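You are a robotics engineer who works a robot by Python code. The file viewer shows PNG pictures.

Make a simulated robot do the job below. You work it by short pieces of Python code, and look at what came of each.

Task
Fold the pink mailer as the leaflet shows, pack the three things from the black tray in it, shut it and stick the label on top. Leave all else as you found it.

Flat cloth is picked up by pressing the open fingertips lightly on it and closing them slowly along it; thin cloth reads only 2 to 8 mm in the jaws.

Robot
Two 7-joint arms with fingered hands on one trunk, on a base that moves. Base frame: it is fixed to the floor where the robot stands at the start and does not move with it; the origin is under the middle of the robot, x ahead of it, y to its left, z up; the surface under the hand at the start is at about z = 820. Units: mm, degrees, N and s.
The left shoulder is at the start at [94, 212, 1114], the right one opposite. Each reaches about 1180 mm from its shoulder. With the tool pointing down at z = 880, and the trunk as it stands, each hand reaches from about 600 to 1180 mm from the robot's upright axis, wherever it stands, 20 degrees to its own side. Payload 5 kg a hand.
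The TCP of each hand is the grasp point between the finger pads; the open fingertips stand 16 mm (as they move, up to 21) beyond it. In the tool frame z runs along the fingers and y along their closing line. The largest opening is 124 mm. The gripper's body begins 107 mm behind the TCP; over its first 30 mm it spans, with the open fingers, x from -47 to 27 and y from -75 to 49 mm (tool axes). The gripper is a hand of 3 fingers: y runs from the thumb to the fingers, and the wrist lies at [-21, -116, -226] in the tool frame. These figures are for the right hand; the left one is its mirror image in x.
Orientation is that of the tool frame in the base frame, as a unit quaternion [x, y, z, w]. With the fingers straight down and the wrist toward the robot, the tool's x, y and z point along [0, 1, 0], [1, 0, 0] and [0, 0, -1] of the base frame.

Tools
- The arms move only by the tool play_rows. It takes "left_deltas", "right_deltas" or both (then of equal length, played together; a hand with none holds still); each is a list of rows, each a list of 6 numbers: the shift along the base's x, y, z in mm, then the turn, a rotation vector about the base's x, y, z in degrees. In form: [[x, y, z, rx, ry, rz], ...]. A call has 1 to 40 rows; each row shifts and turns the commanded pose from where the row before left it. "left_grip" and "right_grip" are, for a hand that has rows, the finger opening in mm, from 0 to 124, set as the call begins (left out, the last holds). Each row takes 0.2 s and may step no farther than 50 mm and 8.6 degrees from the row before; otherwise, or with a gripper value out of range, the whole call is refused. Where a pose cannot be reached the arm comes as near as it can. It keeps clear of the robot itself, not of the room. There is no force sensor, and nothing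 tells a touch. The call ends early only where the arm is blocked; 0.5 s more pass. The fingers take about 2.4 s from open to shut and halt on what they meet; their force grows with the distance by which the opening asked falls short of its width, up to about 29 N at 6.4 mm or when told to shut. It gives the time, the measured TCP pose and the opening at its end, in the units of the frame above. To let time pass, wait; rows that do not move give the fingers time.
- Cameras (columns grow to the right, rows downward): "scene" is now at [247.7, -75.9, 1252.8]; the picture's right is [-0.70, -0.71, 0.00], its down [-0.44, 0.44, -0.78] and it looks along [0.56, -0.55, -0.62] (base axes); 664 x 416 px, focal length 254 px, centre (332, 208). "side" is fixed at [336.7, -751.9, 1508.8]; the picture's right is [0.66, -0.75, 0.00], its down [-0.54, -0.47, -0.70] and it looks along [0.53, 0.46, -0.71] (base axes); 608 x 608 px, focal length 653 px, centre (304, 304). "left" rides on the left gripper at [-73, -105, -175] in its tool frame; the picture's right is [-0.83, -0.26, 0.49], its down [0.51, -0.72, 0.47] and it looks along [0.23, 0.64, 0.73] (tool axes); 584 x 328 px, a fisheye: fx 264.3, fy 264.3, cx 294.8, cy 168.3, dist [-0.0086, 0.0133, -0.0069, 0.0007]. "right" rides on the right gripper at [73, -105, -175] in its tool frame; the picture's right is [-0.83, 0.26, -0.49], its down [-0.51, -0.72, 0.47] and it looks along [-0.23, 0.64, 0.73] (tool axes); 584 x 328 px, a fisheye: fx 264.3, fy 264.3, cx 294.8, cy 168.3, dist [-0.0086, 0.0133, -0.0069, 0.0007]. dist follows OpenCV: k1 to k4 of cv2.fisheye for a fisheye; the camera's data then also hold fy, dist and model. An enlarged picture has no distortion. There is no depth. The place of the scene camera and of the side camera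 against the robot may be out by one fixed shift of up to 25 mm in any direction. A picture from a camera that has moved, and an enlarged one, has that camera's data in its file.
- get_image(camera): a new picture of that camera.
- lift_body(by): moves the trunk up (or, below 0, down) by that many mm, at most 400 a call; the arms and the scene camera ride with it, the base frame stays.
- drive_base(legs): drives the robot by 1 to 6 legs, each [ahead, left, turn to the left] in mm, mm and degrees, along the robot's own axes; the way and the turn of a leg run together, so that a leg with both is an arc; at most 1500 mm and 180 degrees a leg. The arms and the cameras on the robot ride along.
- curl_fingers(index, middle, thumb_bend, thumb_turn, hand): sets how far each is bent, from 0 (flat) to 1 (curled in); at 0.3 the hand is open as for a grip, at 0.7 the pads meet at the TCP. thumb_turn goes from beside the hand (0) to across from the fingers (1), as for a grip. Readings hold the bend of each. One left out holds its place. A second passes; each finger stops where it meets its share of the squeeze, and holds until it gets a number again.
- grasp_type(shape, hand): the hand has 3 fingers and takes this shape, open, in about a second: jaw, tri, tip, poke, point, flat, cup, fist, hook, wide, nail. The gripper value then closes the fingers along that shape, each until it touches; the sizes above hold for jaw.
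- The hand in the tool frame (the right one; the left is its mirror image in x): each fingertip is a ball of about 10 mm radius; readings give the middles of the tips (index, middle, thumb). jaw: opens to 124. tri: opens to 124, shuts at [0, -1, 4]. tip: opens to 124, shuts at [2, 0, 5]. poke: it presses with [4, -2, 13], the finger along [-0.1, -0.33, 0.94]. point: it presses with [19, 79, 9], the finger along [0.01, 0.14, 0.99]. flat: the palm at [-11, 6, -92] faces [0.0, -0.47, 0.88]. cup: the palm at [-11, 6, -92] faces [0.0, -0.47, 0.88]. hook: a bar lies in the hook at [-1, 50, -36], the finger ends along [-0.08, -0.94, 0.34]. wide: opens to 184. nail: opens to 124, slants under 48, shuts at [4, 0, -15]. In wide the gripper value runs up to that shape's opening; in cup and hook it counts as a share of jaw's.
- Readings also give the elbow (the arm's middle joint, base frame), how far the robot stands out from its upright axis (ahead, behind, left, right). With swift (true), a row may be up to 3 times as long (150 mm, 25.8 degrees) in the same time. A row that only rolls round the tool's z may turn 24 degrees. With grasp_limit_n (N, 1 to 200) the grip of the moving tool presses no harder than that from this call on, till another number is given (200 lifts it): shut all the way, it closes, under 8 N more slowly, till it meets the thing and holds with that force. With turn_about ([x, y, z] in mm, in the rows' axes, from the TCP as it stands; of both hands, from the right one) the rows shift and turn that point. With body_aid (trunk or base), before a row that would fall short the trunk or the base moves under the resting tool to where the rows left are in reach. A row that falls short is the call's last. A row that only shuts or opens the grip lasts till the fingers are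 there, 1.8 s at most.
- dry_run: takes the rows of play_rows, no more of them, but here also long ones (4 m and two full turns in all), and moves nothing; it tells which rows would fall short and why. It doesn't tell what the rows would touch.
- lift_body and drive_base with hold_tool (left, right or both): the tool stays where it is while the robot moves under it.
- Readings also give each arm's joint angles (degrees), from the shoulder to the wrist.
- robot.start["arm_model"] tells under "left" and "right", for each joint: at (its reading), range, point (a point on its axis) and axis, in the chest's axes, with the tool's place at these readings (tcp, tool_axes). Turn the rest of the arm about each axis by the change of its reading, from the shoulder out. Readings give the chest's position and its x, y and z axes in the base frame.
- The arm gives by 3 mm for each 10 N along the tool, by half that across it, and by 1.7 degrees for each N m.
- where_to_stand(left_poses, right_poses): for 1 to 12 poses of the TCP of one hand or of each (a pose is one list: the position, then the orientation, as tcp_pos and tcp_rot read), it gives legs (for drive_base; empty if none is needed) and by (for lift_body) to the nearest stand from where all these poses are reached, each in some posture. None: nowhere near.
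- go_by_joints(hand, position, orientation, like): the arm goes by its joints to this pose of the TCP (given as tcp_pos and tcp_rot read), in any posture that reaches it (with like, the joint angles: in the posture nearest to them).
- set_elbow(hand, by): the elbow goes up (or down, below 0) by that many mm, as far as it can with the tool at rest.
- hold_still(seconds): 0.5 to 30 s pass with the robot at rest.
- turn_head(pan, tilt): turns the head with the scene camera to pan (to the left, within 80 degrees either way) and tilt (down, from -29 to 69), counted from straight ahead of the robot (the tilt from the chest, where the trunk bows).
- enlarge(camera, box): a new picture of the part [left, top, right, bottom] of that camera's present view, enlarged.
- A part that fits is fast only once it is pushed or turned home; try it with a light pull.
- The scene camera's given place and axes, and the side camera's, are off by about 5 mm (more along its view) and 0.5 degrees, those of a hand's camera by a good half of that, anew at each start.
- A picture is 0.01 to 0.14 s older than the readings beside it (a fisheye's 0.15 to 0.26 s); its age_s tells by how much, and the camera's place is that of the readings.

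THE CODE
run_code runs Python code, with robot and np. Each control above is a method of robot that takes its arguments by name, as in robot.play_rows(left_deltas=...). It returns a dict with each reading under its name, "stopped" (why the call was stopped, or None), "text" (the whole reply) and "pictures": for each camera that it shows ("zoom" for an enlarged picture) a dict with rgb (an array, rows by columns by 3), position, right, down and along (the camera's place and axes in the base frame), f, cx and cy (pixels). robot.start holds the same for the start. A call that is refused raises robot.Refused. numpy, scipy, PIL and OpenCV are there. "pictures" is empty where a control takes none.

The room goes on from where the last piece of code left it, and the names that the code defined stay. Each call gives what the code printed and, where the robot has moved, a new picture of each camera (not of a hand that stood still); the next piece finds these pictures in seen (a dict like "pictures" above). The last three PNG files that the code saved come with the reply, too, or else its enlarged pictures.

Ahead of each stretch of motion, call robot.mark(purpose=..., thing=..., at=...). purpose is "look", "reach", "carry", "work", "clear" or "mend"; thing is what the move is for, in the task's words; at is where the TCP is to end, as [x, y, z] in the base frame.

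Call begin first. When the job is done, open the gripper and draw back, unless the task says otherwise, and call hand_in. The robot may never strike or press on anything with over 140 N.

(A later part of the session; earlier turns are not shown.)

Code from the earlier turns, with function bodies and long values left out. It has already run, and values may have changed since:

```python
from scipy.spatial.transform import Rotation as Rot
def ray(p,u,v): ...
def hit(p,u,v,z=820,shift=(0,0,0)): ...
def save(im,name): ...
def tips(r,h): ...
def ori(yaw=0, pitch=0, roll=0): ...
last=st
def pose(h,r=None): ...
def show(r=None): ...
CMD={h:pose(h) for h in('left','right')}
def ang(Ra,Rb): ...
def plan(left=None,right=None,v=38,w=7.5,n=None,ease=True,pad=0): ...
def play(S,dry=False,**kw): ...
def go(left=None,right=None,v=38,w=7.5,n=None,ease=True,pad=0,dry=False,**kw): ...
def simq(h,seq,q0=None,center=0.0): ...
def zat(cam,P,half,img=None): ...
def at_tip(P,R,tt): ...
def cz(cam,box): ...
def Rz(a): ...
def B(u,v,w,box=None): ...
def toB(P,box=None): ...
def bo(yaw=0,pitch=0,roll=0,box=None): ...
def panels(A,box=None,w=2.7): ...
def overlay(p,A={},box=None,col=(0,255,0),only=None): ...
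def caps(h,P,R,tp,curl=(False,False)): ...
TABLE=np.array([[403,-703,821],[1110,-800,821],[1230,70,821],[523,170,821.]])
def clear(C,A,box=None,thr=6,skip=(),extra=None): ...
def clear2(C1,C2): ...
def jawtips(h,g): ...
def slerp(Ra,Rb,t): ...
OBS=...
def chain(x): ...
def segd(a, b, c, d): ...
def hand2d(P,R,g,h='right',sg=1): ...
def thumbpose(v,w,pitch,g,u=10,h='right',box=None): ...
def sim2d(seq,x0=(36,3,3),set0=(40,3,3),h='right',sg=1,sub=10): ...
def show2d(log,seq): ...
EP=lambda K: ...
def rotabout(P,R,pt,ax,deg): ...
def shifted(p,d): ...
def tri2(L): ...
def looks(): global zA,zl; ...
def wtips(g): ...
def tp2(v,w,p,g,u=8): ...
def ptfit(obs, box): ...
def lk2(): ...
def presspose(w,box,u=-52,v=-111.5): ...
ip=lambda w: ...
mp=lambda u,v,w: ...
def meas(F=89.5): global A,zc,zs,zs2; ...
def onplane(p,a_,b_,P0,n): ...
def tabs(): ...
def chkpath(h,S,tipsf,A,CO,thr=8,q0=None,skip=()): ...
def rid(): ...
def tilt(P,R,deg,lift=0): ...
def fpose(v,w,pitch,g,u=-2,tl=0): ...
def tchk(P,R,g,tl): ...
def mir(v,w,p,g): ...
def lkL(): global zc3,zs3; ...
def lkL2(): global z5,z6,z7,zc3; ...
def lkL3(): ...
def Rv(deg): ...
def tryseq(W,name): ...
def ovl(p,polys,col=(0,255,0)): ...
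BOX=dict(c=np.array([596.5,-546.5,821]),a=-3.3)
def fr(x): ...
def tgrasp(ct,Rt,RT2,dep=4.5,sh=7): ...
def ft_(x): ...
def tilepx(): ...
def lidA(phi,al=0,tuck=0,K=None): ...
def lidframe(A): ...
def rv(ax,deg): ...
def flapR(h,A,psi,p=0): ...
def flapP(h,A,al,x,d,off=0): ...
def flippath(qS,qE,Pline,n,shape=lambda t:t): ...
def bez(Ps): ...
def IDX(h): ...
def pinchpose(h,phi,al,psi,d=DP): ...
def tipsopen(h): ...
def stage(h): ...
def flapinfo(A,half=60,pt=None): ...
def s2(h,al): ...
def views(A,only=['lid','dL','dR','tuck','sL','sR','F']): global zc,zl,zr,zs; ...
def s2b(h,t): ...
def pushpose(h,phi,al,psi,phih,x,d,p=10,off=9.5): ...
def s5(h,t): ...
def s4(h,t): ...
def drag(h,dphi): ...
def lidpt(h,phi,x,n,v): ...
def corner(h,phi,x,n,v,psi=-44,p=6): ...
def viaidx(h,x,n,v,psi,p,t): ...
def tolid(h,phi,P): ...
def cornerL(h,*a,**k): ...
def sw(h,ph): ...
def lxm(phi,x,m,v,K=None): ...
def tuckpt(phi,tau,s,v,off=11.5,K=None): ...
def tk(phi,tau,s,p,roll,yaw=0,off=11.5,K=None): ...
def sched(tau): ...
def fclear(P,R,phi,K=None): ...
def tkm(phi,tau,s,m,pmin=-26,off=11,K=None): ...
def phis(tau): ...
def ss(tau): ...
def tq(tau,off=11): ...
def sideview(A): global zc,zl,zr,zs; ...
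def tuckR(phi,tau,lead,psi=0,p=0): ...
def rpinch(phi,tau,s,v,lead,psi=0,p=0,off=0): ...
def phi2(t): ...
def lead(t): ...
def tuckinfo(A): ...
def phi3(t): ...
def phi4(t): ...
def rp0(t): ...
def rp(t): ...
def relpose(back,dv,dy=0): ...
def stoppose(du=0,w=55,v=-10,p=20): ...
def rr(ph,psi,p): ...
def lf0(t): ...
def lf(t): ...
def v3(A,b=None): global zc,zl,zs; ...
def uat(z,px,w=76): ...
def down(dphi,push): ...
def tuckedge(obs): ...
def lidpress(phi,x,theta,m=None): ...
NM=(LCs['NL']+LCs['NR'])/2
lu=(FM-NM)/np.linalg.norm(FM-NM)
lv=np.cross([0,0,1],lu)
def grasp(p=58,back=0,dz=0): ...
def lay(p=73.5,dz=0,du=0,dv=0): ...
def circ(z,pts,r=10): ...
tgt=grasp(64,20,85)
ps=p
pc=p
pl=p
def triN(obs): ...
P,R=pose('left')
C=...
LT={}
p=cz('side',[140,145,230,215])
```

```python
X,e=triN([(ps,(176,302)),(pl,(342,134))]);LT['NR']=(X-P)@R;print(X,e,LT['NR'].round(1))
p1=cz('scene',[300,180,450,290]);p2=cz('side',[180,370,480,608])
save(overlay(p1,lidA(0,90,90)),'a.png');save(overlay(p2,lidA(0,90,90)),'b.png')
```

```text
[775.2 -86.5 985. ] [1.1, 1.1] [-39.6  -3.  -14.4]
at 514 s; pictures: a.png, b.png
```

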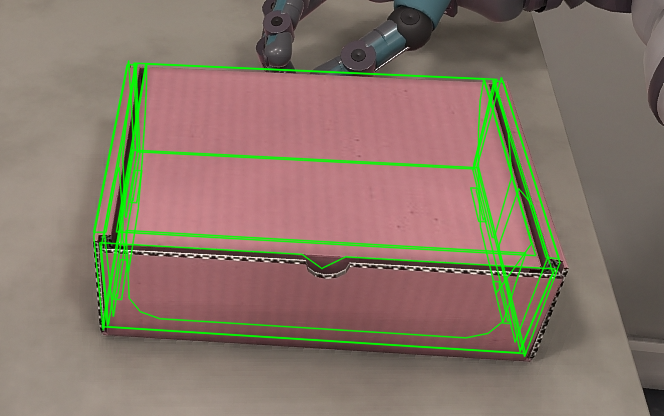

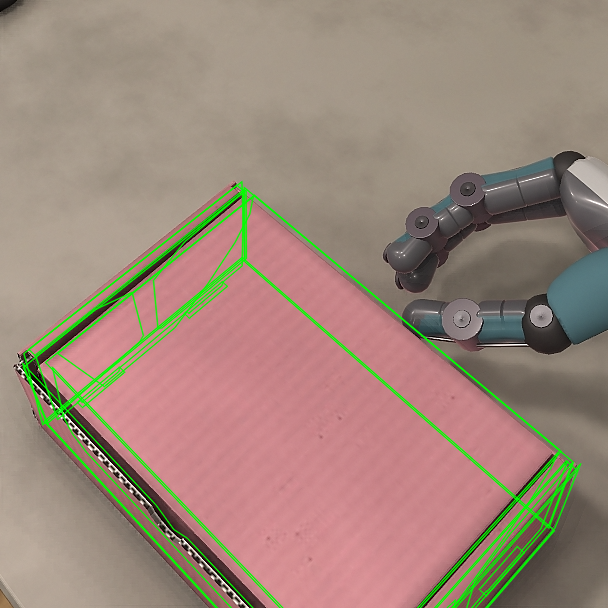

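```python
save(p1['rgb'],'a.png');save(p2['rgb'],'b.png')
PN=panels(lidA(0,90,90))
for k,v in PN.items(): print(k,np.array([toB(x) for x in v]).round(1).tolist() if len(v)<=6 else '')
```

```text
floor [[-76.5, -117.5, 2.7], [76.5, -117.5, 2.7], [76.5, 117.5, 2.7], [-76.5, 117.5, 2.7]]
F 
K [[75.8, -114.5, 2.0], [76.5, -114.5, 77.0], [76.5, 114.5, 77.0], [75.8, 114.5, 2.0]]
lid [[77.2, -107.0, 76.3], [-72.8, -107.0, 76.3], [-72.8, 107.0, 76.3], [77.2, 107.0, 76.3]]
tuck 
eFL [[-76.8, 113.8, 5.5], [-8.5, 113.8, 10.9], [-5.7, 113.8, 14.1], [-9.7, 113.8, 63.9], [-34.6, 113.8, 75.0], [-82.2, 113.8, 74.3]]
eKL [[76.5, 113.8, 5.5], [8.0, 113.8, 6.1], [5.1, 113.8, 9.1], [5.5, 113.8, 59.1], [29.6, 113.8, 71.9], [77.1, 113.8, 74.5]]
oL [[-78.0, 116.8, 2.0], [-78.0, 118.1, 77.5], [78.0, 118.1, 77.5], [78.0, 116.8, 2.0]]
sL [[-74.5, 118.8, 76.8], [-74.5, 112.3, 77.4], [74.5, 112.3, 77.4], [74.5, 118.8, 76.8]]
iL 
dL 
slotFL [[-25.0, 109.0, 2.7], [-56.0, 109.0, 2.7], [-56.0, 113.5, 2.7], [-25.0, 113.5, 2.7]]
slotKL [[25.0, 109.0, 2.7], [56.0, 109.0, 2.7], [56.0, 113.5, 2.7], [25.0, 113.5, 2.7]]
eFR [[-76.8, -113.8, 5.5], [-8.5, -113.8, 10.9], [-5.7, -113.8, 14.1], [-9.7, -113.8, 63.9], [-34.6, -113.8, 75.0], [-82.2, -113.8, 74.3]]
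eKR [[76.5, -113.8, 5.5], [8.0, -113.8, 6.1], [5.1, -113.8, 9.1], [5.5, -113.8, 59.1], [29.6, -113.8, 71.9], [77.1, -113.8, 74.5]]
oR [[-78.0, -116.8, 2.0], [-78.0, -117.5, 77.5], [78.0, -117.5, 77.5], [78.0, -116.8, 2.0]]
sR [[-74.5, -118.1, 76.8], [-74.5, -111.6, 77.1], [74.5, -111.6, 77.1], [74.5, -118.1, 76.8]]
iR 
dR 
slotFR [[-25.0, -109.0, 2.7], [-56.0, -109.0, 2.7], [-56.0, -113.5, 2.7], [-25.0, -113.5, 2.7]]
slotKR [[25.0, -109.0, 2.7], [56.0, -109.0, 2.7], [56.0, -113.5, 2.7], [25.0, -113.5, 2.7]]
at 514 s; pictures: a.png, b.png
```

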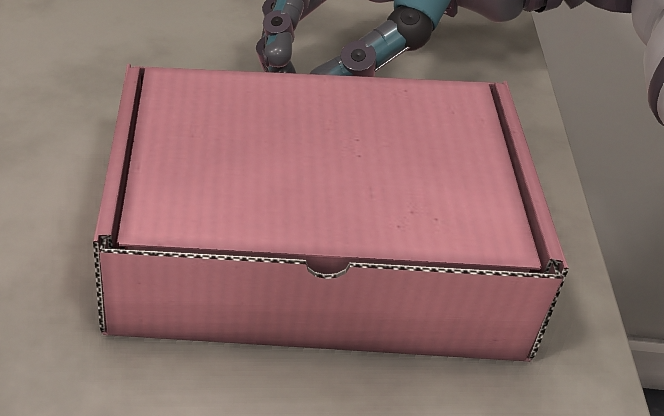

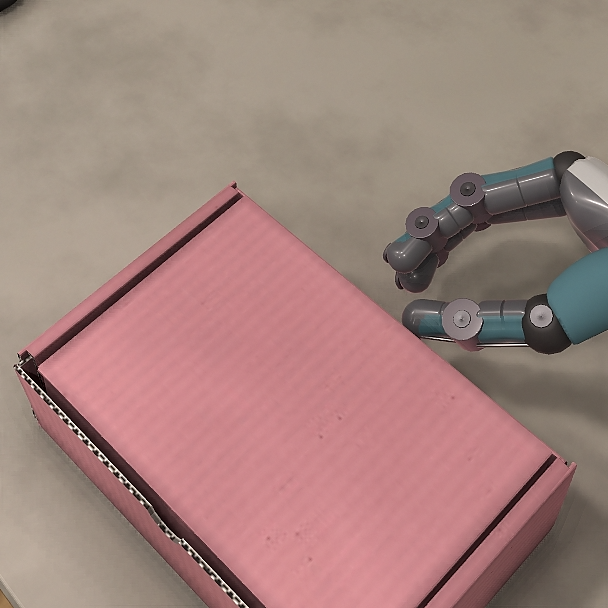

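```python
obs={'lidBL':[(p1,(145,69)),(p2,(245,197))],'lidBR':[(p1,(490,84)),(p2,(553,455))],'lidFL':[(p1,(118,243)),(p2,(39,368))],
 'outBL':[(p1,(130,66)),(p2,(234,183))],'outBR':[(p1,(508,83)),(p2,(577,465))],'outFL':[(p1,(94,242)),(p2,(14,365))]}
for k,o in obs.items():
    X,e=triN(o);print(k,toB(X).round(1),e,[toB(hit(p,u,v,821+77)).round(1)[:2] for p,(u,v) in o])
for k,(u,v) in {'lidFR':(541,267),'outFR':(568,268),'notch':(328,266)}.items():print(k,toB(hit(p1,u,v,821+76)).round(1))
print('notch side',toB(hit(p2,166,523,821+76)).round(1))
```

```text
lidBL [ 71.1 107.5  77.3] [1.3, 1.3] [array([ 70.1, 106.4]), array([ 72.1, 109. ])]
lidBR [  69.9 -107.6   79.1] [1.9, 1.9] [array([  70.7, -109.6]), array([  72.4, -105.7])]
lidFL [-77.2 106.5  73.6] [1.4, 1.4] [array([-81.6, 104.8]), array([-77.4, 106. ])]
outBL [ 72.5 117.6  78.6] [1.9, 1.9] [array([ 72.6, 116.3]), array([ 74.4, 120.5])]
outBR [  74.1 -119.1   78. ] [2.6, 2.6] [array([  72.6, -120.9]), array([  76.5, -116.8])]
outFL [-85.7 115.7  80.1] [1.0, 1.0] [array([-81.9, 117.2]), array([-85.5, 116.4])]
lidFR [ -80.5 -108.3   76. ]
outFR [ -80.1 -121.6   76. ]
notch [-88.1  -2.1  76. ]
notch side [-83.8   1.2  76. ]
at 514 s; pictures: none, as the robot has not moved
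```

```python
BOX['c']=np.array(BOX['c'],float)+Rz(BOX['a'])@np.array([-4.5,-0.5,0]);print(BOX)
print(TABLE, OBS.keys())
```

```text
{'c': array([ 574. , -550.1,  821. ]), 'a': -4.6}
[[ 403. -703.  821.]
 [1110. -800.  821.]
 [1230.   70.  821.]
 [ 523.  170.  821.]] dict_keys(['tray', 'disp', 'leaflet'])
at 514 s; pictures: none, as the robot has not moved
```

```python
PL,RL=pose('left');ttL=(np.array(tips(last,'left'))-PL)@RL;print(ttL.round(1))
e=LT['FL']-LT['FR'];e/=np.linalg.norm(e)
ax=np.cross(e,[1,0,0]);Rc=Rot.from_rotvec(ax/np.linalg.norm(ax)*np.arcsin(np.linalg.norm(ax))).as_matrix()
print((Rc@e).round(3), np.degrees(Rot.from_matrix(Rc).as_rotvec()).round(1))
FT=(LT['FL']+LT['FR'])/2;print(FT)
AC=lidA(0,90,90)
def hov(p,dz,du=0,dv=0):
    R=bo(0,p,0)@Rc;return at_tip(B(57.2+du,-20.3+dv,77.5+dz),R,FT)
for p in (64,68,72):
    P,R=hov(p,0);print(p,toB(P).round(1))
    for w in (118,110,105):
        Pq=B(-38,toB(P)[1],w);print('  ',w,clear(caps('left',Pq,R,ttL),AC,thr=25,skip=('tuck','floor','eFL','eFR','iL','iR','dL','dR')))
seq=plan(left=[((np.array([700,-260,1000.])),ori(-13,66,0)),hov(68,35),hov(68,12)])['left']
print(len(seq))
for q,e_,m,el in simq('left',seq)[::2]: print(np.round(q),np.round(e_,1),np.round(m),np.round(el))
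```

```text
[[-9.1  7.5  3.8]
 [16.3  6.9  4.1]
 [ 0.  -8.6  2.2]]
[ 1.  0. -0.] [ 0.  -1.5 -3.6]
[ -2.2 -25.1  96.8]
64 [-18.9 -14.  142.2]
   118 {'thumb2-lid': 21, 'thumbtip-lid': 19}
   110 {'middletip-lid': 25, 'thumb2-F': 18, 'thumb2-lid': 13, 'thumbtip-F': 20, 'thumbtip-lid': 11}
   105 {'indextip-lid': 22, 'middletip-lid': 20, 'thumb2-F': 13, 'thumb2-lid': 8, 'thumbtip-F': 16, 'thumbtip-lid': 6}
68 [-23.2 -14.  136.7]
   118 {'thumb2-F': 23, 'thumb2-lid': 19, 'thumbtip-lid': 19}
   110 {'thumb2-F': 15, 'thumb2-lid': 11, 'thumbtip-F': 19, 'thumbtip-lid': 11}
   105 {'indextip-lid': 23, 'middletip-lid': 20, 'thumb2-F': 11, 'thumb2-lid': 6, 'thumbtip-F': 15, 'thumbtip-lid': 6}
72 [-27.1 -14.  131. ]
   118 {'thumb2-F': 21, 'thumb2-lid': 17, 'thumbtip-F': 24, 'thumbtip-lid': 18}
   110 {'thumb2-F': 13, 'thumb2-lid': 9, 'thumbtip-F': 18, 'thumbtip-lid': 10}
   105 {'indextip-lid': 23, 'middletip-lid': 21, 'thumb2-F': 8, 'thumb2-lid': 4, 'thumbtip-F': 14, 'thumbtip-lid': 5}
18
[ 64.  59. -24.  97. -38.   0. 102.] 0.0 47.0 [139. 145. 907.]
[ 65.  62. -32. 107. -37. -13. 102.] 0.0 37.0 [133. 157. 926.]
[ 69.  62. -39. 116. -33. -26.  97.] 0.0 28.0 [141. 157. 933.]
[ 71.  59. -44. 123. -30. -37.  90.] 0.0 21.0 [161. 142. 919.]
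[ 72.  53. -48. 129. -30. -48.  83.] 0.0 15.0 [187. 112. 888.]
[ 72.  46. -51. 133. -33. -58.  77.] 0.0 11.0 [217.  65. 849.]
[ 72.  36. -56. 134. -38. -67.  72.] 0.0 10.0 [244.   3. 810.]
[ 72.  27. -61. 134. -45. -74.  67.] 0.0 10.0 [264. -71. 775.]
[ 71.  19. -65. 132. -52. -79.  64.] 0.0 12.0 [ 269. -133.  752.]
at 514 s; pictures: none, as the robot has not moved
```

```python
PR,RR=pose('right');print(RR.round(2))
Pl=B(-36,-14,108);Rl=bo(0,68,0)@Rc;CL=caps('left',Pl,Rl,ttL)
for yaw in (45,70,90,110,135):
  for pit in (0,15,30):
    R=bo(yaw,pit,0);T=at_tip(B(42,-20.3,77.5+10),R,[-3,3,5])
    Th=(T[0]+[0,0,50],R)
    up=(PR+np.array([12,-5,70]),slerp(RR,R,0.25))
    seq=plan(right=[up,Th,T])['right'];S=simq('right',seq)
    mn=min(clear2(caps('right',*s,jawtips('right',0)),CL) for s in seq[-4:])
    print(yaw,pit,len(seq),round(ang(RR,R)),'q',np.round(S[-1][0]),'err',round(max(s[1] for s in S),1),'marg',round(min(s[2] for s in S)),'elb',np.round(S[-1][3]),mn)
```

```text
[[-0.2  0.7 -0.7]
 [ 0.2  0.7  0.6]
 [ 0.9  0.  -0.3]]
45 0 13 70 q [102.  49. -59. 116.  69. -74.  21.] err 0.0 marg 28 elb [  305. -1018.  1005.] (33, 'thumb2', 'indextip')
45 15 13 73 q [ 92.  54. -53. 122.  61. -59.  22.] err 0.0 marg 22 elb [  253. -1050.   973.] (28, 'thumb2', 'indextip')
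45 30 14 77 q [ 79.  57. -45. 126.  50. -43.  24.] err 0.0 marg 17 elb [  199. -1068.   934.] (24, 'thumb2', 'indextip')
70 0 13 72 q [ 98.  46. -53. 108.  84. -76. -11.] err 0.0 marg 31 elb [  312. -1003.   980.] (41, 'thumb2', 'indextip')
70 15 13 71 q [ 88.  50. -44. 112.  88. -62. -17.] err 0.0 marg 32 elb [  263. -1030.   942.] (41, 'thumb2', 'indextip')
70 30 14 73 q [ 76.  51. -35. 113.  95. -50. -27.] err 0.0 marg 31 elb [  214. -1039.   898.] (40, 'index2', 'indextip')
90 0 14 79 q [ 97.  41. -49. 101.  94. -84. -33.] err 0.0 marg 26 elb [ 329. -977.  966.] (39, 'index2', 'middletip')
90 15 14 75 q [ 88.  43. -40. 101. 101. -76. -40.] err 0.0 marg 30 elb [ 293. -992.  923.] (40, 'index2', 'indextip')
90 30 14 74 q [ 78.  43. -31. 100. 110. -70. -49.] err 0.0 marg 32 elb [ 259. -990.  875.] (39, 'index2', 'indextip')
110 0 16 89 q [ 98.  36. -47.  94. 100. -95. -52.] err 0.0 marg 17 elb [ 353. -943.  959.] (35, 'index2', 'middletip')
110 15 15 83 q [ 91.  36. -39.  91. 109. -92. -57.] err 0.0 marg 21 elb [ 332. -946.  920.] (37, 'index2', 'indextip')
110 30 15 80 q [ 84.  35. -32.  87. 117. -90. -62.] err 0.0 marg 24 elb [ 312. -938.  880.] (39, 'index2', 'indextip')
135 0 18 104 q [ 100.   30.  -47.   86.  104. -110.  -73.] err 0.0 marg 3 elb [ 382. -897.  960.] (30, 'index2', 'indextip')
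135 15 17 98 q [  96.   28.  -41.   79.  112. -112.  -75.] err 0.0 marg 2 elb [ 377. -884.  933.] (36, 'index2', 'indextip')
135 30 16 93 q [  92.   25.  -35.   71.  120. -114.  -75.] err 0.0 marg 1 elb [ 373. -866.  907.] (41, 'index2', 'indextip')
at 514 s; pictures: none, as the robot has not moved
```

```python
RP=bo(85,0,0)
def rp(u,v,h): return at_tip(B(u,v,77.5+10+h),RP,[0,0,5])
park=rp(52,-62,48)
Lw=[(np.array([700,-260,1003.]),ori(-13,66,0)),hov(68,38,dv=25),hov(68,12)]
Rw=[(PR+np.array([12,-6,68]),slerp(RR,RP,0.2)),(park[0]+np.array([15,0,18]),slerp(RR,RP,0.75)),park]
S=plan(left=Lw,right=Rw,v=34)
print(len(S['left']))
for a,b in zip(S['left'],S['right']):
    Cl=caps('left',*a,ttL);Cr=caps('right',*b,jawtips('right',22))
    print(clear2(Cl,Cr),clear(Cl,AC,thr=12,extra=OBS),clear(Cr,AC,thr=12),(a[0]+a[1]@FT).round())
play(S,dry=True)
```

```text
20
(452, 'indextip', 'index2') {} {'thumbtip-K': 10} [866. -96. 918.]
(425, 'indextip', 'index2') {} {} [ 855. -119.  921.]
(393, 'indextip', 'index2') {} {} [ 842. -145.  924.]
(362, 'indextip', 'index2') {} {} [ 829. -172.  927.]
(336, 'indextip', 'index2') {} {} [ 816. -199.  931.]
(313, 'indextip', 'index2') {} {} [ 802. -226.  934.]
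(289, 'indextip', 'index2') {} {} [ 789. -252.  937.]
(266, 'indextip', 'index2') {} {} [ 776. -279.  941.]
(243, 'indextip', 'index2') {} {} [ 762. -306.  940.]
(220, 'indextip', 'index2') {} {} [ 748. -332.  940.]
(197, 'indextip', 'index2') {} {} [ 733. -359.  940.]
(174, 'indextip', 'index2') {} {} [ 719. -386.  939.]
(152, 'indextip', 'index2') {} {} [ 705. -413.  939.]
(131, 'indextip', 'index2') {} {} [ 691. -439.  938.]
(109, 'indextip', 'index2') {} {} [ 676. -466.  938.]
(86, 'indextip', 'index2') {} {} [ 662. -493.  937.]
(67, 'indextip', 'index2') {} {} [ 648. -520.  937.]
(55, 'indextip', 'index2') {} {} [ 633. -546.  937.]
(46, 'indextip', 'index2') {} {} [ 630. -565.  921.]
(42, 'indextip', 'index2') {} {} [ 629. -575.  910.]
every row is in reach
left fingertips at the last pose, as now bent (base frame): [[555.0, -570.0, 976.0], [557.0, -545.0, 975.0], [548.0, -561.0, 962.0]]
right fingertips at the last pose, as now bent (base frame): [[614.0, -596.0, 958.0], [638.0, -600.0, 958.0], [616.0, -633.0, 959.0]]
at 514 s; pictures: scene, side
```

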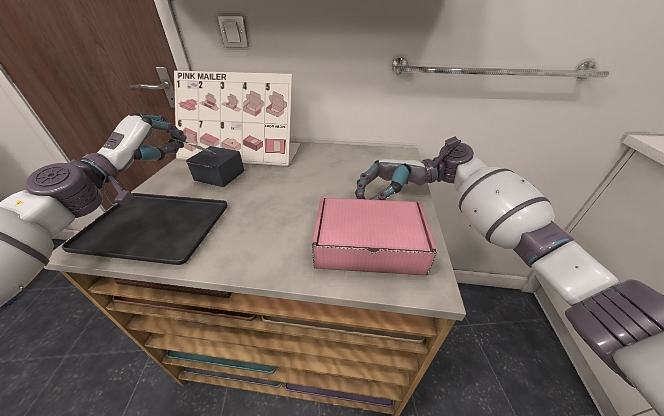

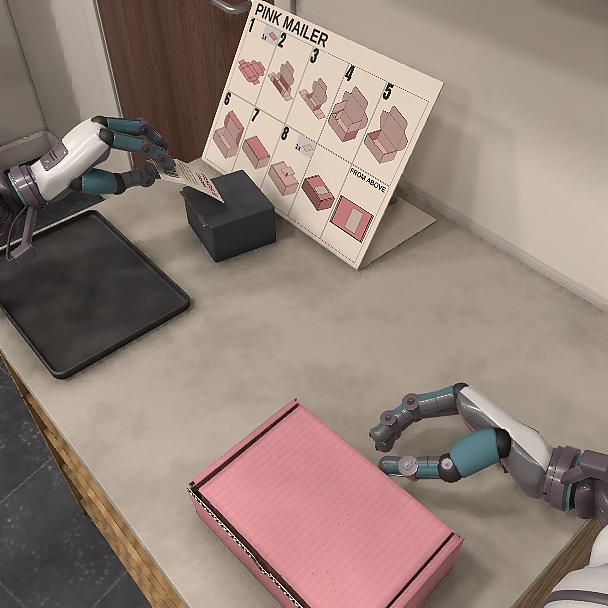

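```python
park=rp(52,-72,54)
Lw=[(np.array([700,-260,1003.]),ori(-13,66,0)),hov(68,38,dv=30),hov(68,15)]
Rw=[(PR+np.array([12,-6,68]),slerp(RR,RP,0.2)),(park[0]+np.array([15,0,15]),slerp(RR,RP,0.75)),park]
robot.mark(purpose='carry',thing='label',at=Lw[-1][0].round().tolist())
go(left=Lw,right=Rw,v=34,right_grip=22,pad=1)
show()
p1=cz('scene',[300,150,460,290]);p2=cz('side',[190,340,460,608]);p3=zat('right',B(20,-20,95),90)
TG=[B(57.2,17.8,77.5),B(57.2,-58.3,77.5),B(-57.2,-58.3,76),B(-57.2,17.8,76)]
save(ovl(p1,[TG]),'a.png');save(ovl(p2,[TG]),'b.png');save(ovl(p3,[TG]),'c.png')
```

```text
left at [ 550.5 -562.3  972.2] err [ 0.8 -0.  -0.5] rot err 0.7 grip 0.0
right at [ 620.3 -625.   967.5] err [0.3 1.1 0. ] rot err 0.5 grip 22.6
left [ 550.5 -562.3  972.2] grip 0.0 wide [0.71, 0.7, 0.7, 1.0] q [ 72.  20. -67. 132. -52. -80.  67.] elb [ 271. -122.  761.] 
   tips [[556.4, -570.9, 978.1], [558.4, -546.3, 975.9], [550.3, -562.8, 964.0]]
right [ 620.3 -625.   967.5] grip 22.6 jaw [0.64, 0.63, 0.63, 1.0] q [101.  45. -46. 100.  97. -87. -30.] elb [ 323. -998.  992.] 
   tips [[615.9, -603.9, 962.8], [639.2, -607.7, 963.9], [616.2, -645.8, 964.0]]
t 518.5 base [-106.5, -467.9, 0.0] chest [-33.4, -469.9, 1127.6]
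at 519 s; pictures: scene, right, left, side, a.png, b.png, c.png
```

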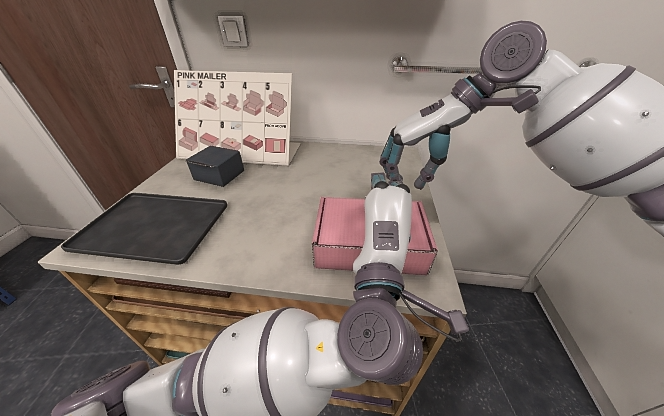

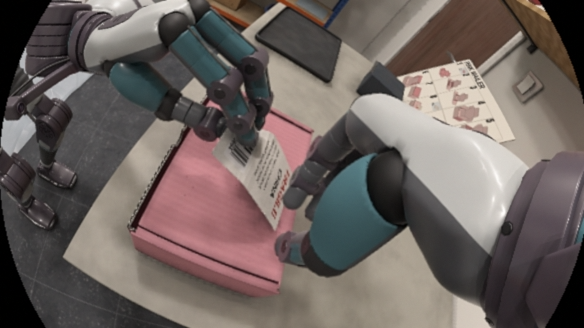

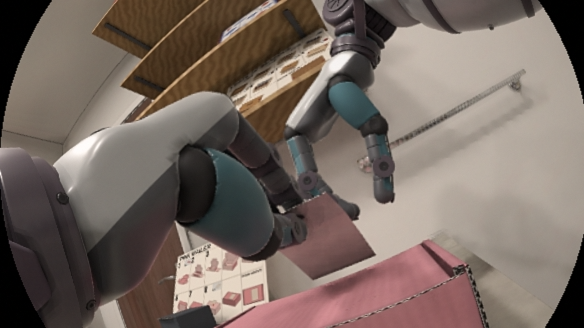

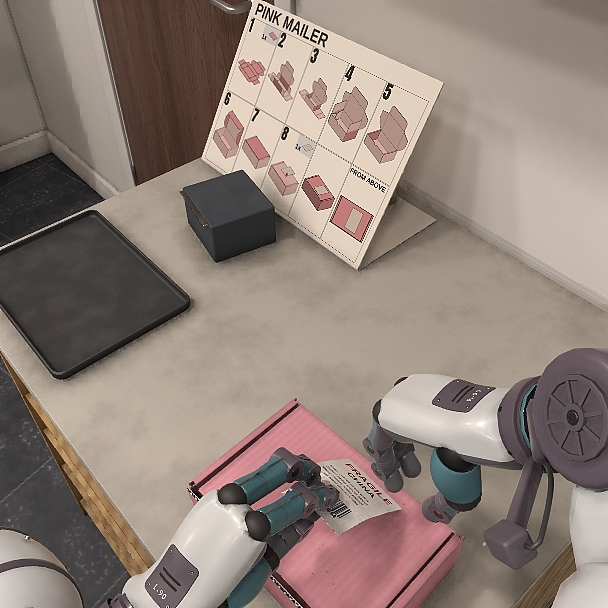

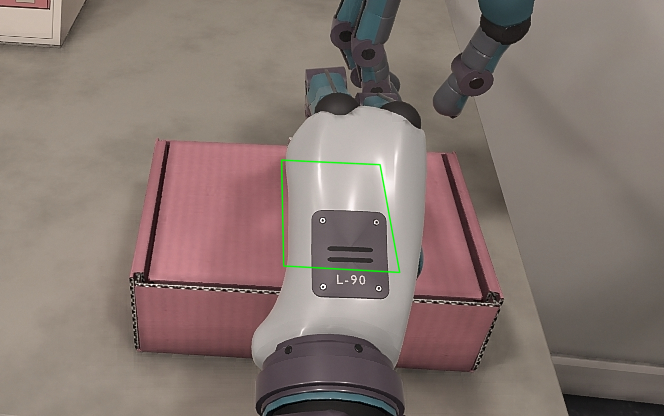

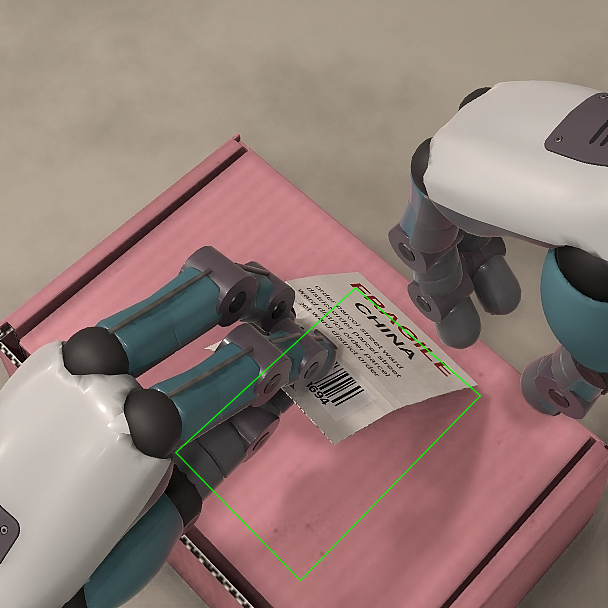

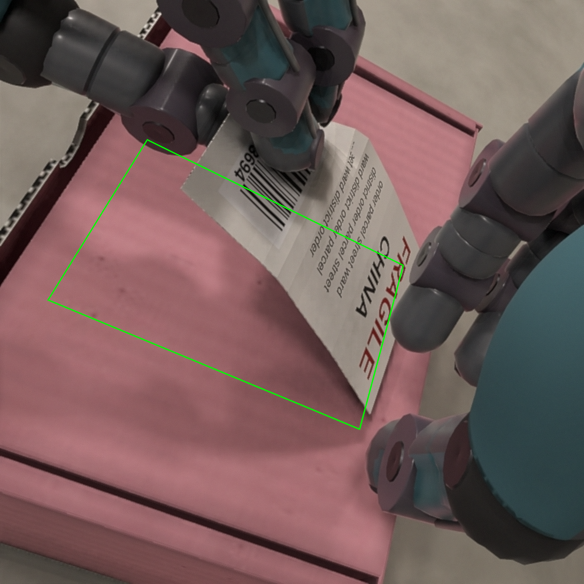

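```python
p4=zat('left',B(30,-20,110),75);save(p4['rgb'],'a.png');save(p2['rgb'],'b.png')
for k,o in {'FR':[(p2,(477,387)),(p3,(370,414))],'NR':[(p2,(333,443)),(p3,(181,188))]}.items():
    X,e=triN(o);print(k,toB(X).round(1),e)
for k,(u,v) in {'FL':(357,272),'FR':(477,387)}.items(): print(k,[toB(hit(p2,u,v,821+w)).round(1) for w in (85,90,95)])
print('box in side',toB(hit(p2,245,151,821+77)).round(1),toB(hit(p2,593,438,821+77)).round(1))
print('box in right',toB(hit(p3,480,126,821+77.5)).round(1),toB(hit(p3,378,577,821+77)).round(1))
```

```text
FR [ 54.7 -57.5  89.2] [0.9, 0.9]
NR [-35.  -52.3 156.9] [0.3, 0.3]
FL [array([60.3, 20. , 85. ]), array([57.9, 18. , 90. ]), array([55.6, 16.1, 95. ])]
FR [array([ 55.7, -56.8,  85. ]), array([ 53.4, -58.1,  90. ]), array([ 51. , -59.5,  95. ])]
box in side [ 75.  111.3  77. ] [  77.2 -105.5   77. ]
box in right [ 78.7 121.9  77.5] [  77.4 -104.    77. ]
at 519 s; pictures: a.png, b.png
```

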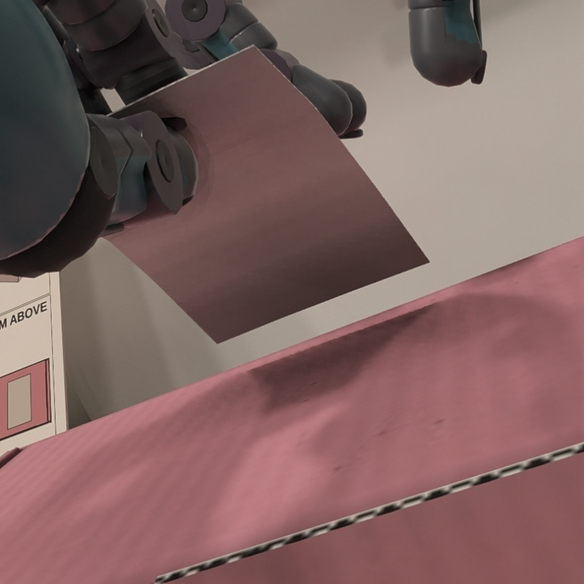

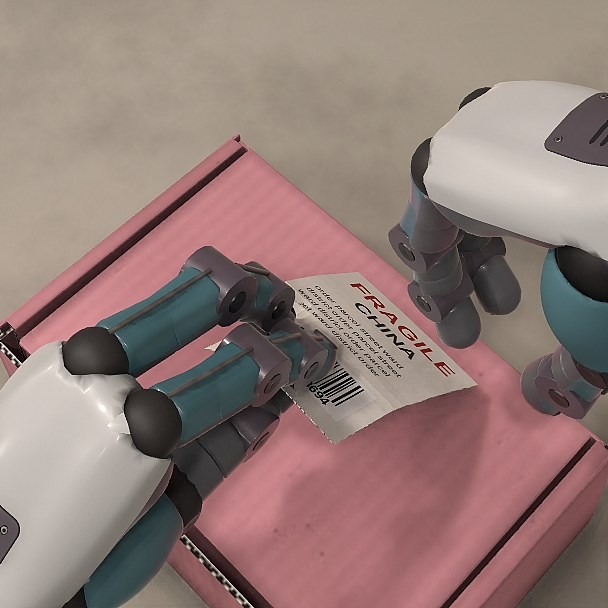

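```python
LC={}
for k,o in {'FR':[(p2,(477,387)),(p3,(370,414)),(p4,(430,262))],'NR':[(p2,(333,443)),(p3,(181,188)),(p4,(254,45))],'FL':[(p2,(357,272)),(p4,(218,343))]}.items():
    X,e=triN(o);LC[k]=X;print(k,toB(X).round(1),e)
print(np.linalg.norm(LC['FR']-LC['FL']),np.linalg.norm(LC['FR']-LC['NR']))
P,R=pose('left');print(toB(P).round(1))
```

```text
FR [ 55.1 -57.7  87.9] [0.8, 1.4, 1.4]
NR [-34.8 -52.7 156.5] [0.7, 0.5, 1.1]
FL [59.5 17.9 87.3] [1.2, 1.2]
75.8028071202665 113.22598013535027
[-22.4 -14.  151.2]
at 519 s; pictures: none, as the robot has not moved
```

```python
Fm=(LC['FR']+LC['FL'])/2
Pc,Rcmd=CMD['left']
Rn=Rz(3.0)@Rcmd
Ft=B(57.2,-17.6,77.5)
rel=Rz(3.0)@(Pc-Fm)
relb=Rz(-BOX['a'])@rel;print(relb.round(1))
Ld=np.hypot(relb[0],relb[2])
def inv(h,ex=0): return (Ft+Rz(BOX['a'])@np.array([-np.sqrt(Ld**2-h**2)+ex,relb[1],h]),Rn)
W=[(Ft+rel+[0,0,4],Rn),inv(relb[2]),inv(55),inv(46),inv(38,0.3),inv(31,0.8)]
for w in W:print(toB(w[0]).round(1))
print(clear(caps('left',*W[-1],ttL),AC,thr=15))
robot.mark(purpose='carry',thing='label',at=W[-1][0].round().tolist())
go(left=W,right=[rp(46,-45,50),rp(38,-17,26)],v=7,w=2)
show()
p2=cz('side',[190,340,460,608]);p3=zat('right',B(20,-20,95),90);p4=zat('left',B(20,-20,90),75)
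TG=[B(57.2,20.6,77.5),B(57.2,-55.4,77.5),B(-57.2,-55.4,76),B(-57.2,20.6,76)]
save(ovl(p4,[TG]),'a.png');save(ovl(p2,[TG]),'b.png');save(ovl(p3,[TG]),'c.png')
```

```text
[-80.7   1.7  64.2]
[-23.5 -15.9 145.7]
[-23.5 -15.9 141.7]
[-30.  -15.9 132.5]
[-35.1 -15.9 123.5]
[-38.4 -15.9 115.5]
[-40.3 -15.9 108.5]
{'thumb2-F': 13, 'thumb2-lid': 9, 'thumb2-tuck': 11, 'thumbtip-lid': 9, 'thumbtip-tuck': 12}
left at [ 532.9 -560.8  928.1] err [ 0.4  2.  -1.4] rot err 0.5 grip 0.0
right at [ 609.3 -568.6  940.1] err [-1.2  1.5  0.6] rot err 0.5 grip 22.6
left [ 532.9 -560.8  928.1] grip 0.0 wide [0.71, 0.7, 0.7, 1.0] q [ 68.  20. -70. 130. -59. -82.  69.] elb [ 246. -123.  736.] 
   tips [[539.3, -569.0, 934.0], [539.9, -544.4, 931.8], [532.8, -561.3, 919.9]]
right [ 609.3 -568.6  940.1] grip 22.6 jaw [0.64, 0.63, 0.63, 1.0] q [ 99.  41. -48. 103.  93. -84. -26.] elb [ 335. -974.  975.] 
   tips [[604.9, -547.5, 935.5], [628.2, -551.3, 936.5], [605.2, -589.4, 936.6]]
t 521.4 base [-106.4, -467.9, 0.0] chest [-33.3, -470.0, 1127.7]
at 521 s; pictures: scene, right, left, side, a.png, b.png, c.png
```

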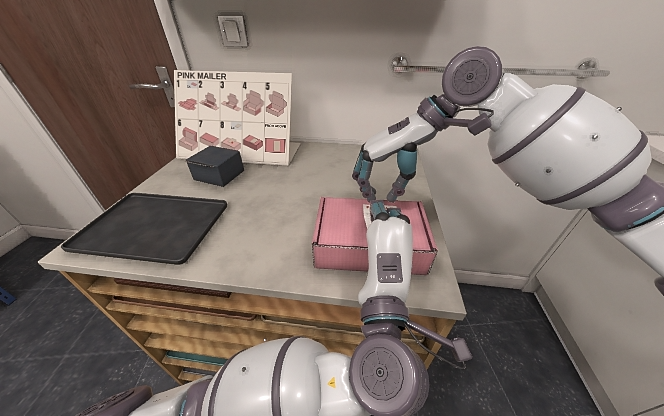

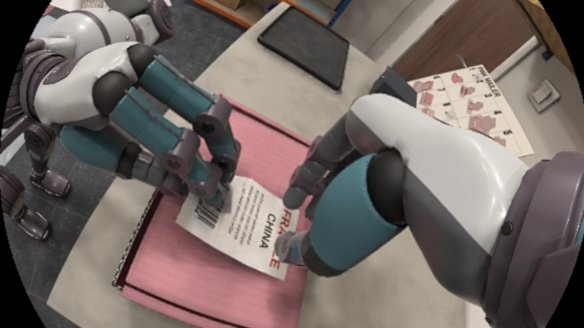

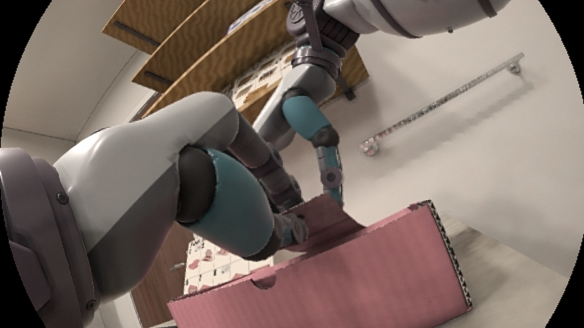

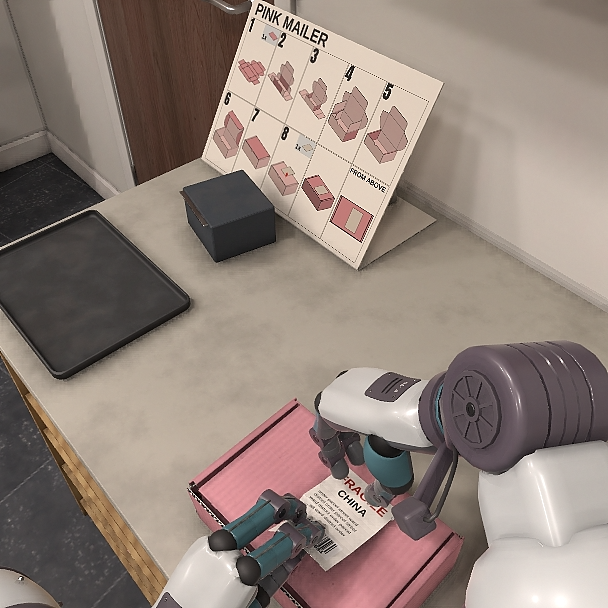

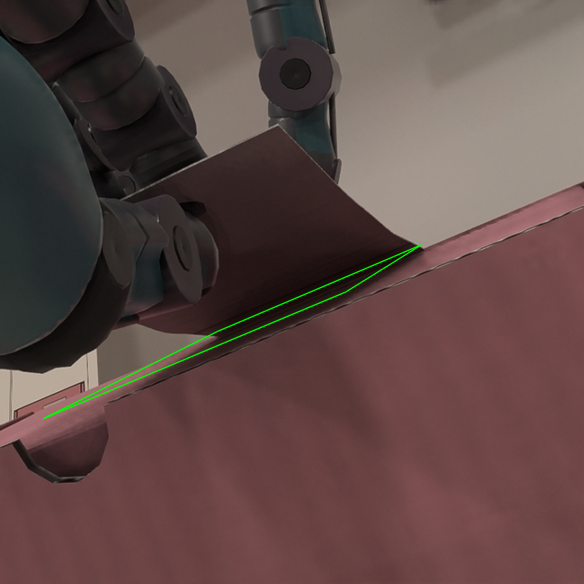

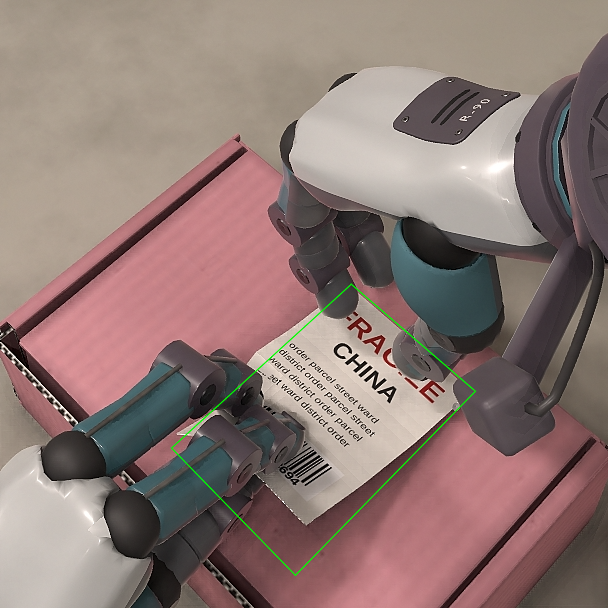

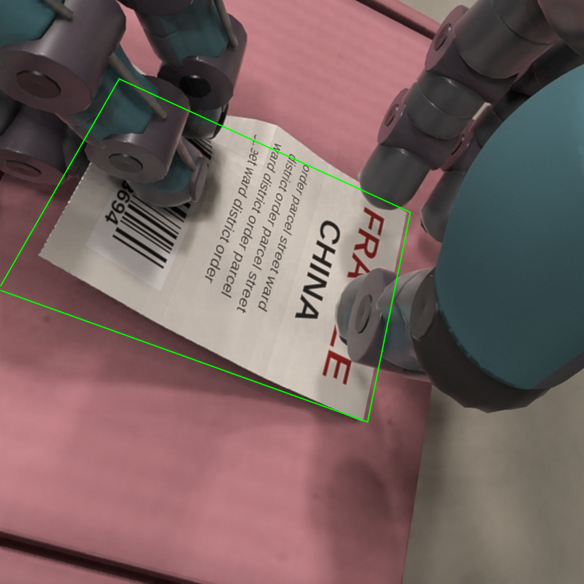

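```python
X,e=triN([(p2,(306,524)),(p3,(39,255))]);print('NR',toB(X).round(1),e)
print('FR',toB(hit(p3,367,420,821+77.5)).round(1),'FL',toB(hit(p3,410,212,821+77.5)).round(1))
robot.mark(purpose='work',thing='label',at=rp(37,-18,-4)[0].round().tolist())
go(right=[rp(37,-18,6),rp(37,-18,-4)],v=7,pad=2)
show()
p2=cz('side',[190,340,460,608]);p3=zat('right',B(20,-20,85),100);p4=zat('left',B(20,-20,90),75)
save(p4['rgb'],'a.png');save(ovl(p2,[TG]),'b.png');save(ovl(p3,[TG]),'c.png')
```

```text
NR [-50.7 -54.8 113.1] [0.5, 0.5]
FR [ 57.1 -55.   77.5] FL [57.3 20.5 77.5]
right at [ 608.8 -569.   913.8] err [-0.6  2.   4.3] rot err 0.5 grip 22.9
left [ 532.8 -560.9  928.3] grip 0.0 wide [0.71, 0.7, 0.7, 1.0] q [ 68.  20. -70. 130. -59. -82.  69.] elb [ 245. -126.  736.] 
   tips [[539.2, -569.1, 934.2], [539.8, -544.5, 932.0], [532.7, -561.4, 920.1]]
right [ 608.8 -569.   913.8] grip 22.9 jaw [0.64, 0.63, 0.63, 1.0] q [ 98.  42. -50. 103.  92. -82. -27.] elb [ 328. -980.  967.] 
   tips [[604.4, -547.9, 909.1], [627.7, -551.7, 910.2], [605.1, -590.0, 910.6]]
t 523.3 base [-106.4, -467.9, 0.0] chest [-32.0, -470.0, 1126.7]
at 523 s; pictures: scene, right, side, a.png, b.png, c.png
```

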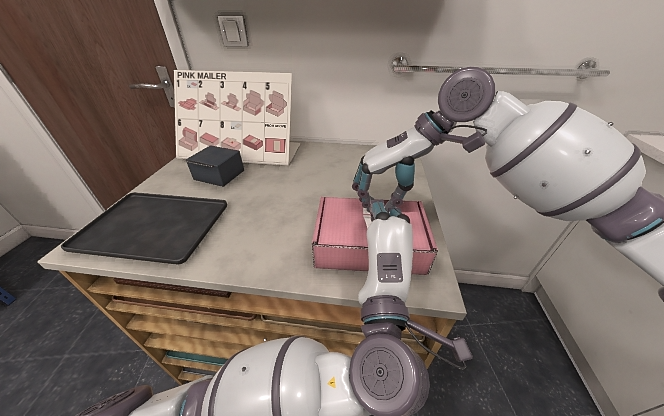

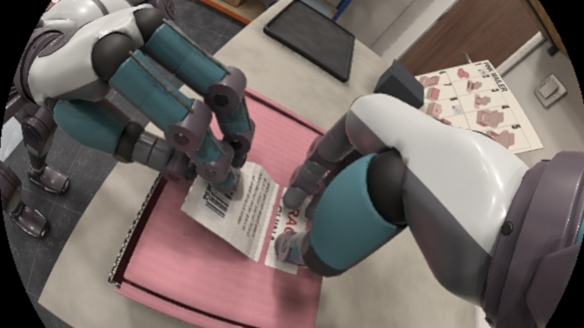

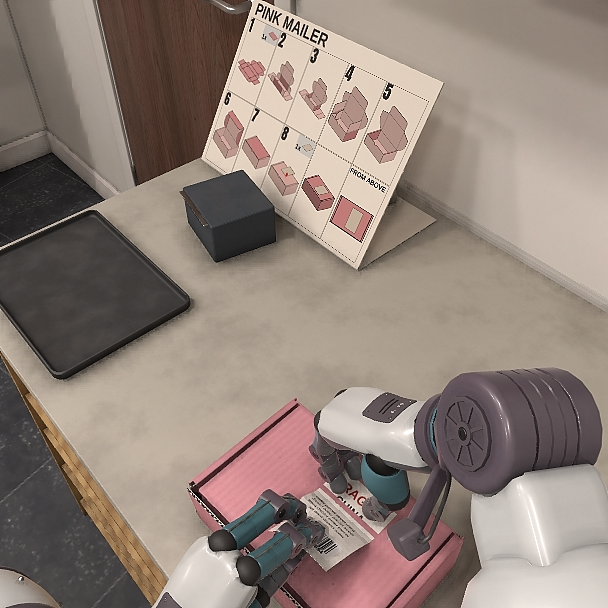

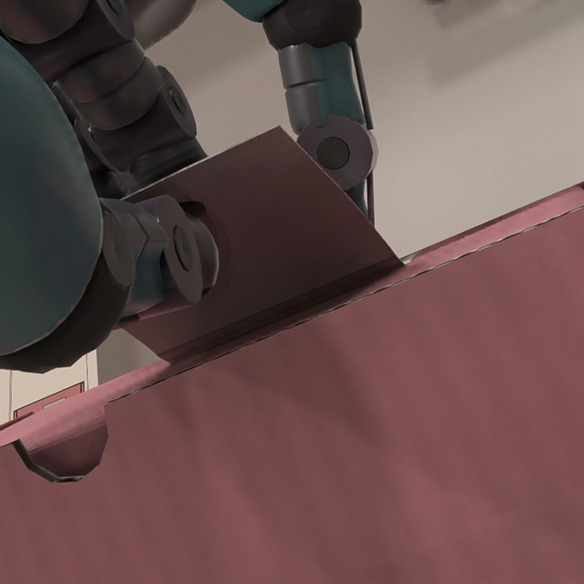

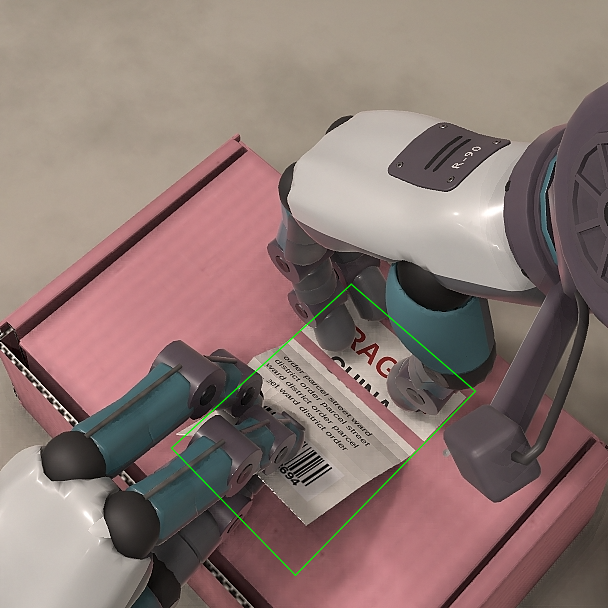

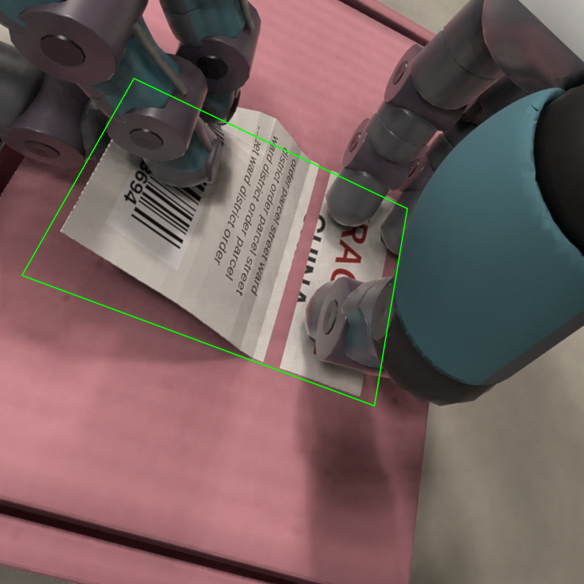

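```python
Pc,Rn=CMD['left']
a=(Pc+np.array([0,0,1.5]),Rn)
b=(Pc-Rn[:,2]*34+np.array([0,0,3]),Rn)
robot.mark(purpose='clear',thing='label',at=b[0].round().tolist())
seq=[a,a,a]+[(a[0]+(b[0]-a[0])*t,Rn) for t in (0.12,0.35,0.62,0.86,1)]
play({'left':seq},left_grip=13)
show()
p2=cz('side',[190,340,460,608]);p3=zat('right',B(5,-20,85),100);p4=zat('left',B(0,-20,90),75)
save(p4['rgb'],'a.png');save(ovl(p2,[TG]),'b.png');save(ovl(p3,[TG]),'c.png')
```

```text
left at [ 500.5 -560.5  945.4] err [-0.5  0.5  0.2] rot err 0.4 grip 12.5
left [ 500.5 -560.5  945.4] grip 12.5 wide [0.66, 0.66, 0.66, 1.0] q [ 67.  19. -72. 134. -60. -84.  66.] elb [ 244. -133.  732.] 
   tips [[511.0, -568.4, 959.1], [511.7, -543.9, 956.9], [497.5, -561.7, 929.3]]
right [ 608.1 -568.   914.6] grip 23.5 jaw [0.64, 0.63, 0.62, 1.0] q [ 98.  42. -50. 103.  92. -82. -27.] elb [ 329. -980.  969.] 
   tips [[602.4, -546.8, 910.2], [627.0, -550.8, 911.0], [605.0, -590.9, 910.1]]
t 525.4 base [-106.5, -467.9, 0.0] chest [-34.0, -468.5, 1127.8]
at 525 s; pictures: scene, left, side, a.png, b.png, c.png
```

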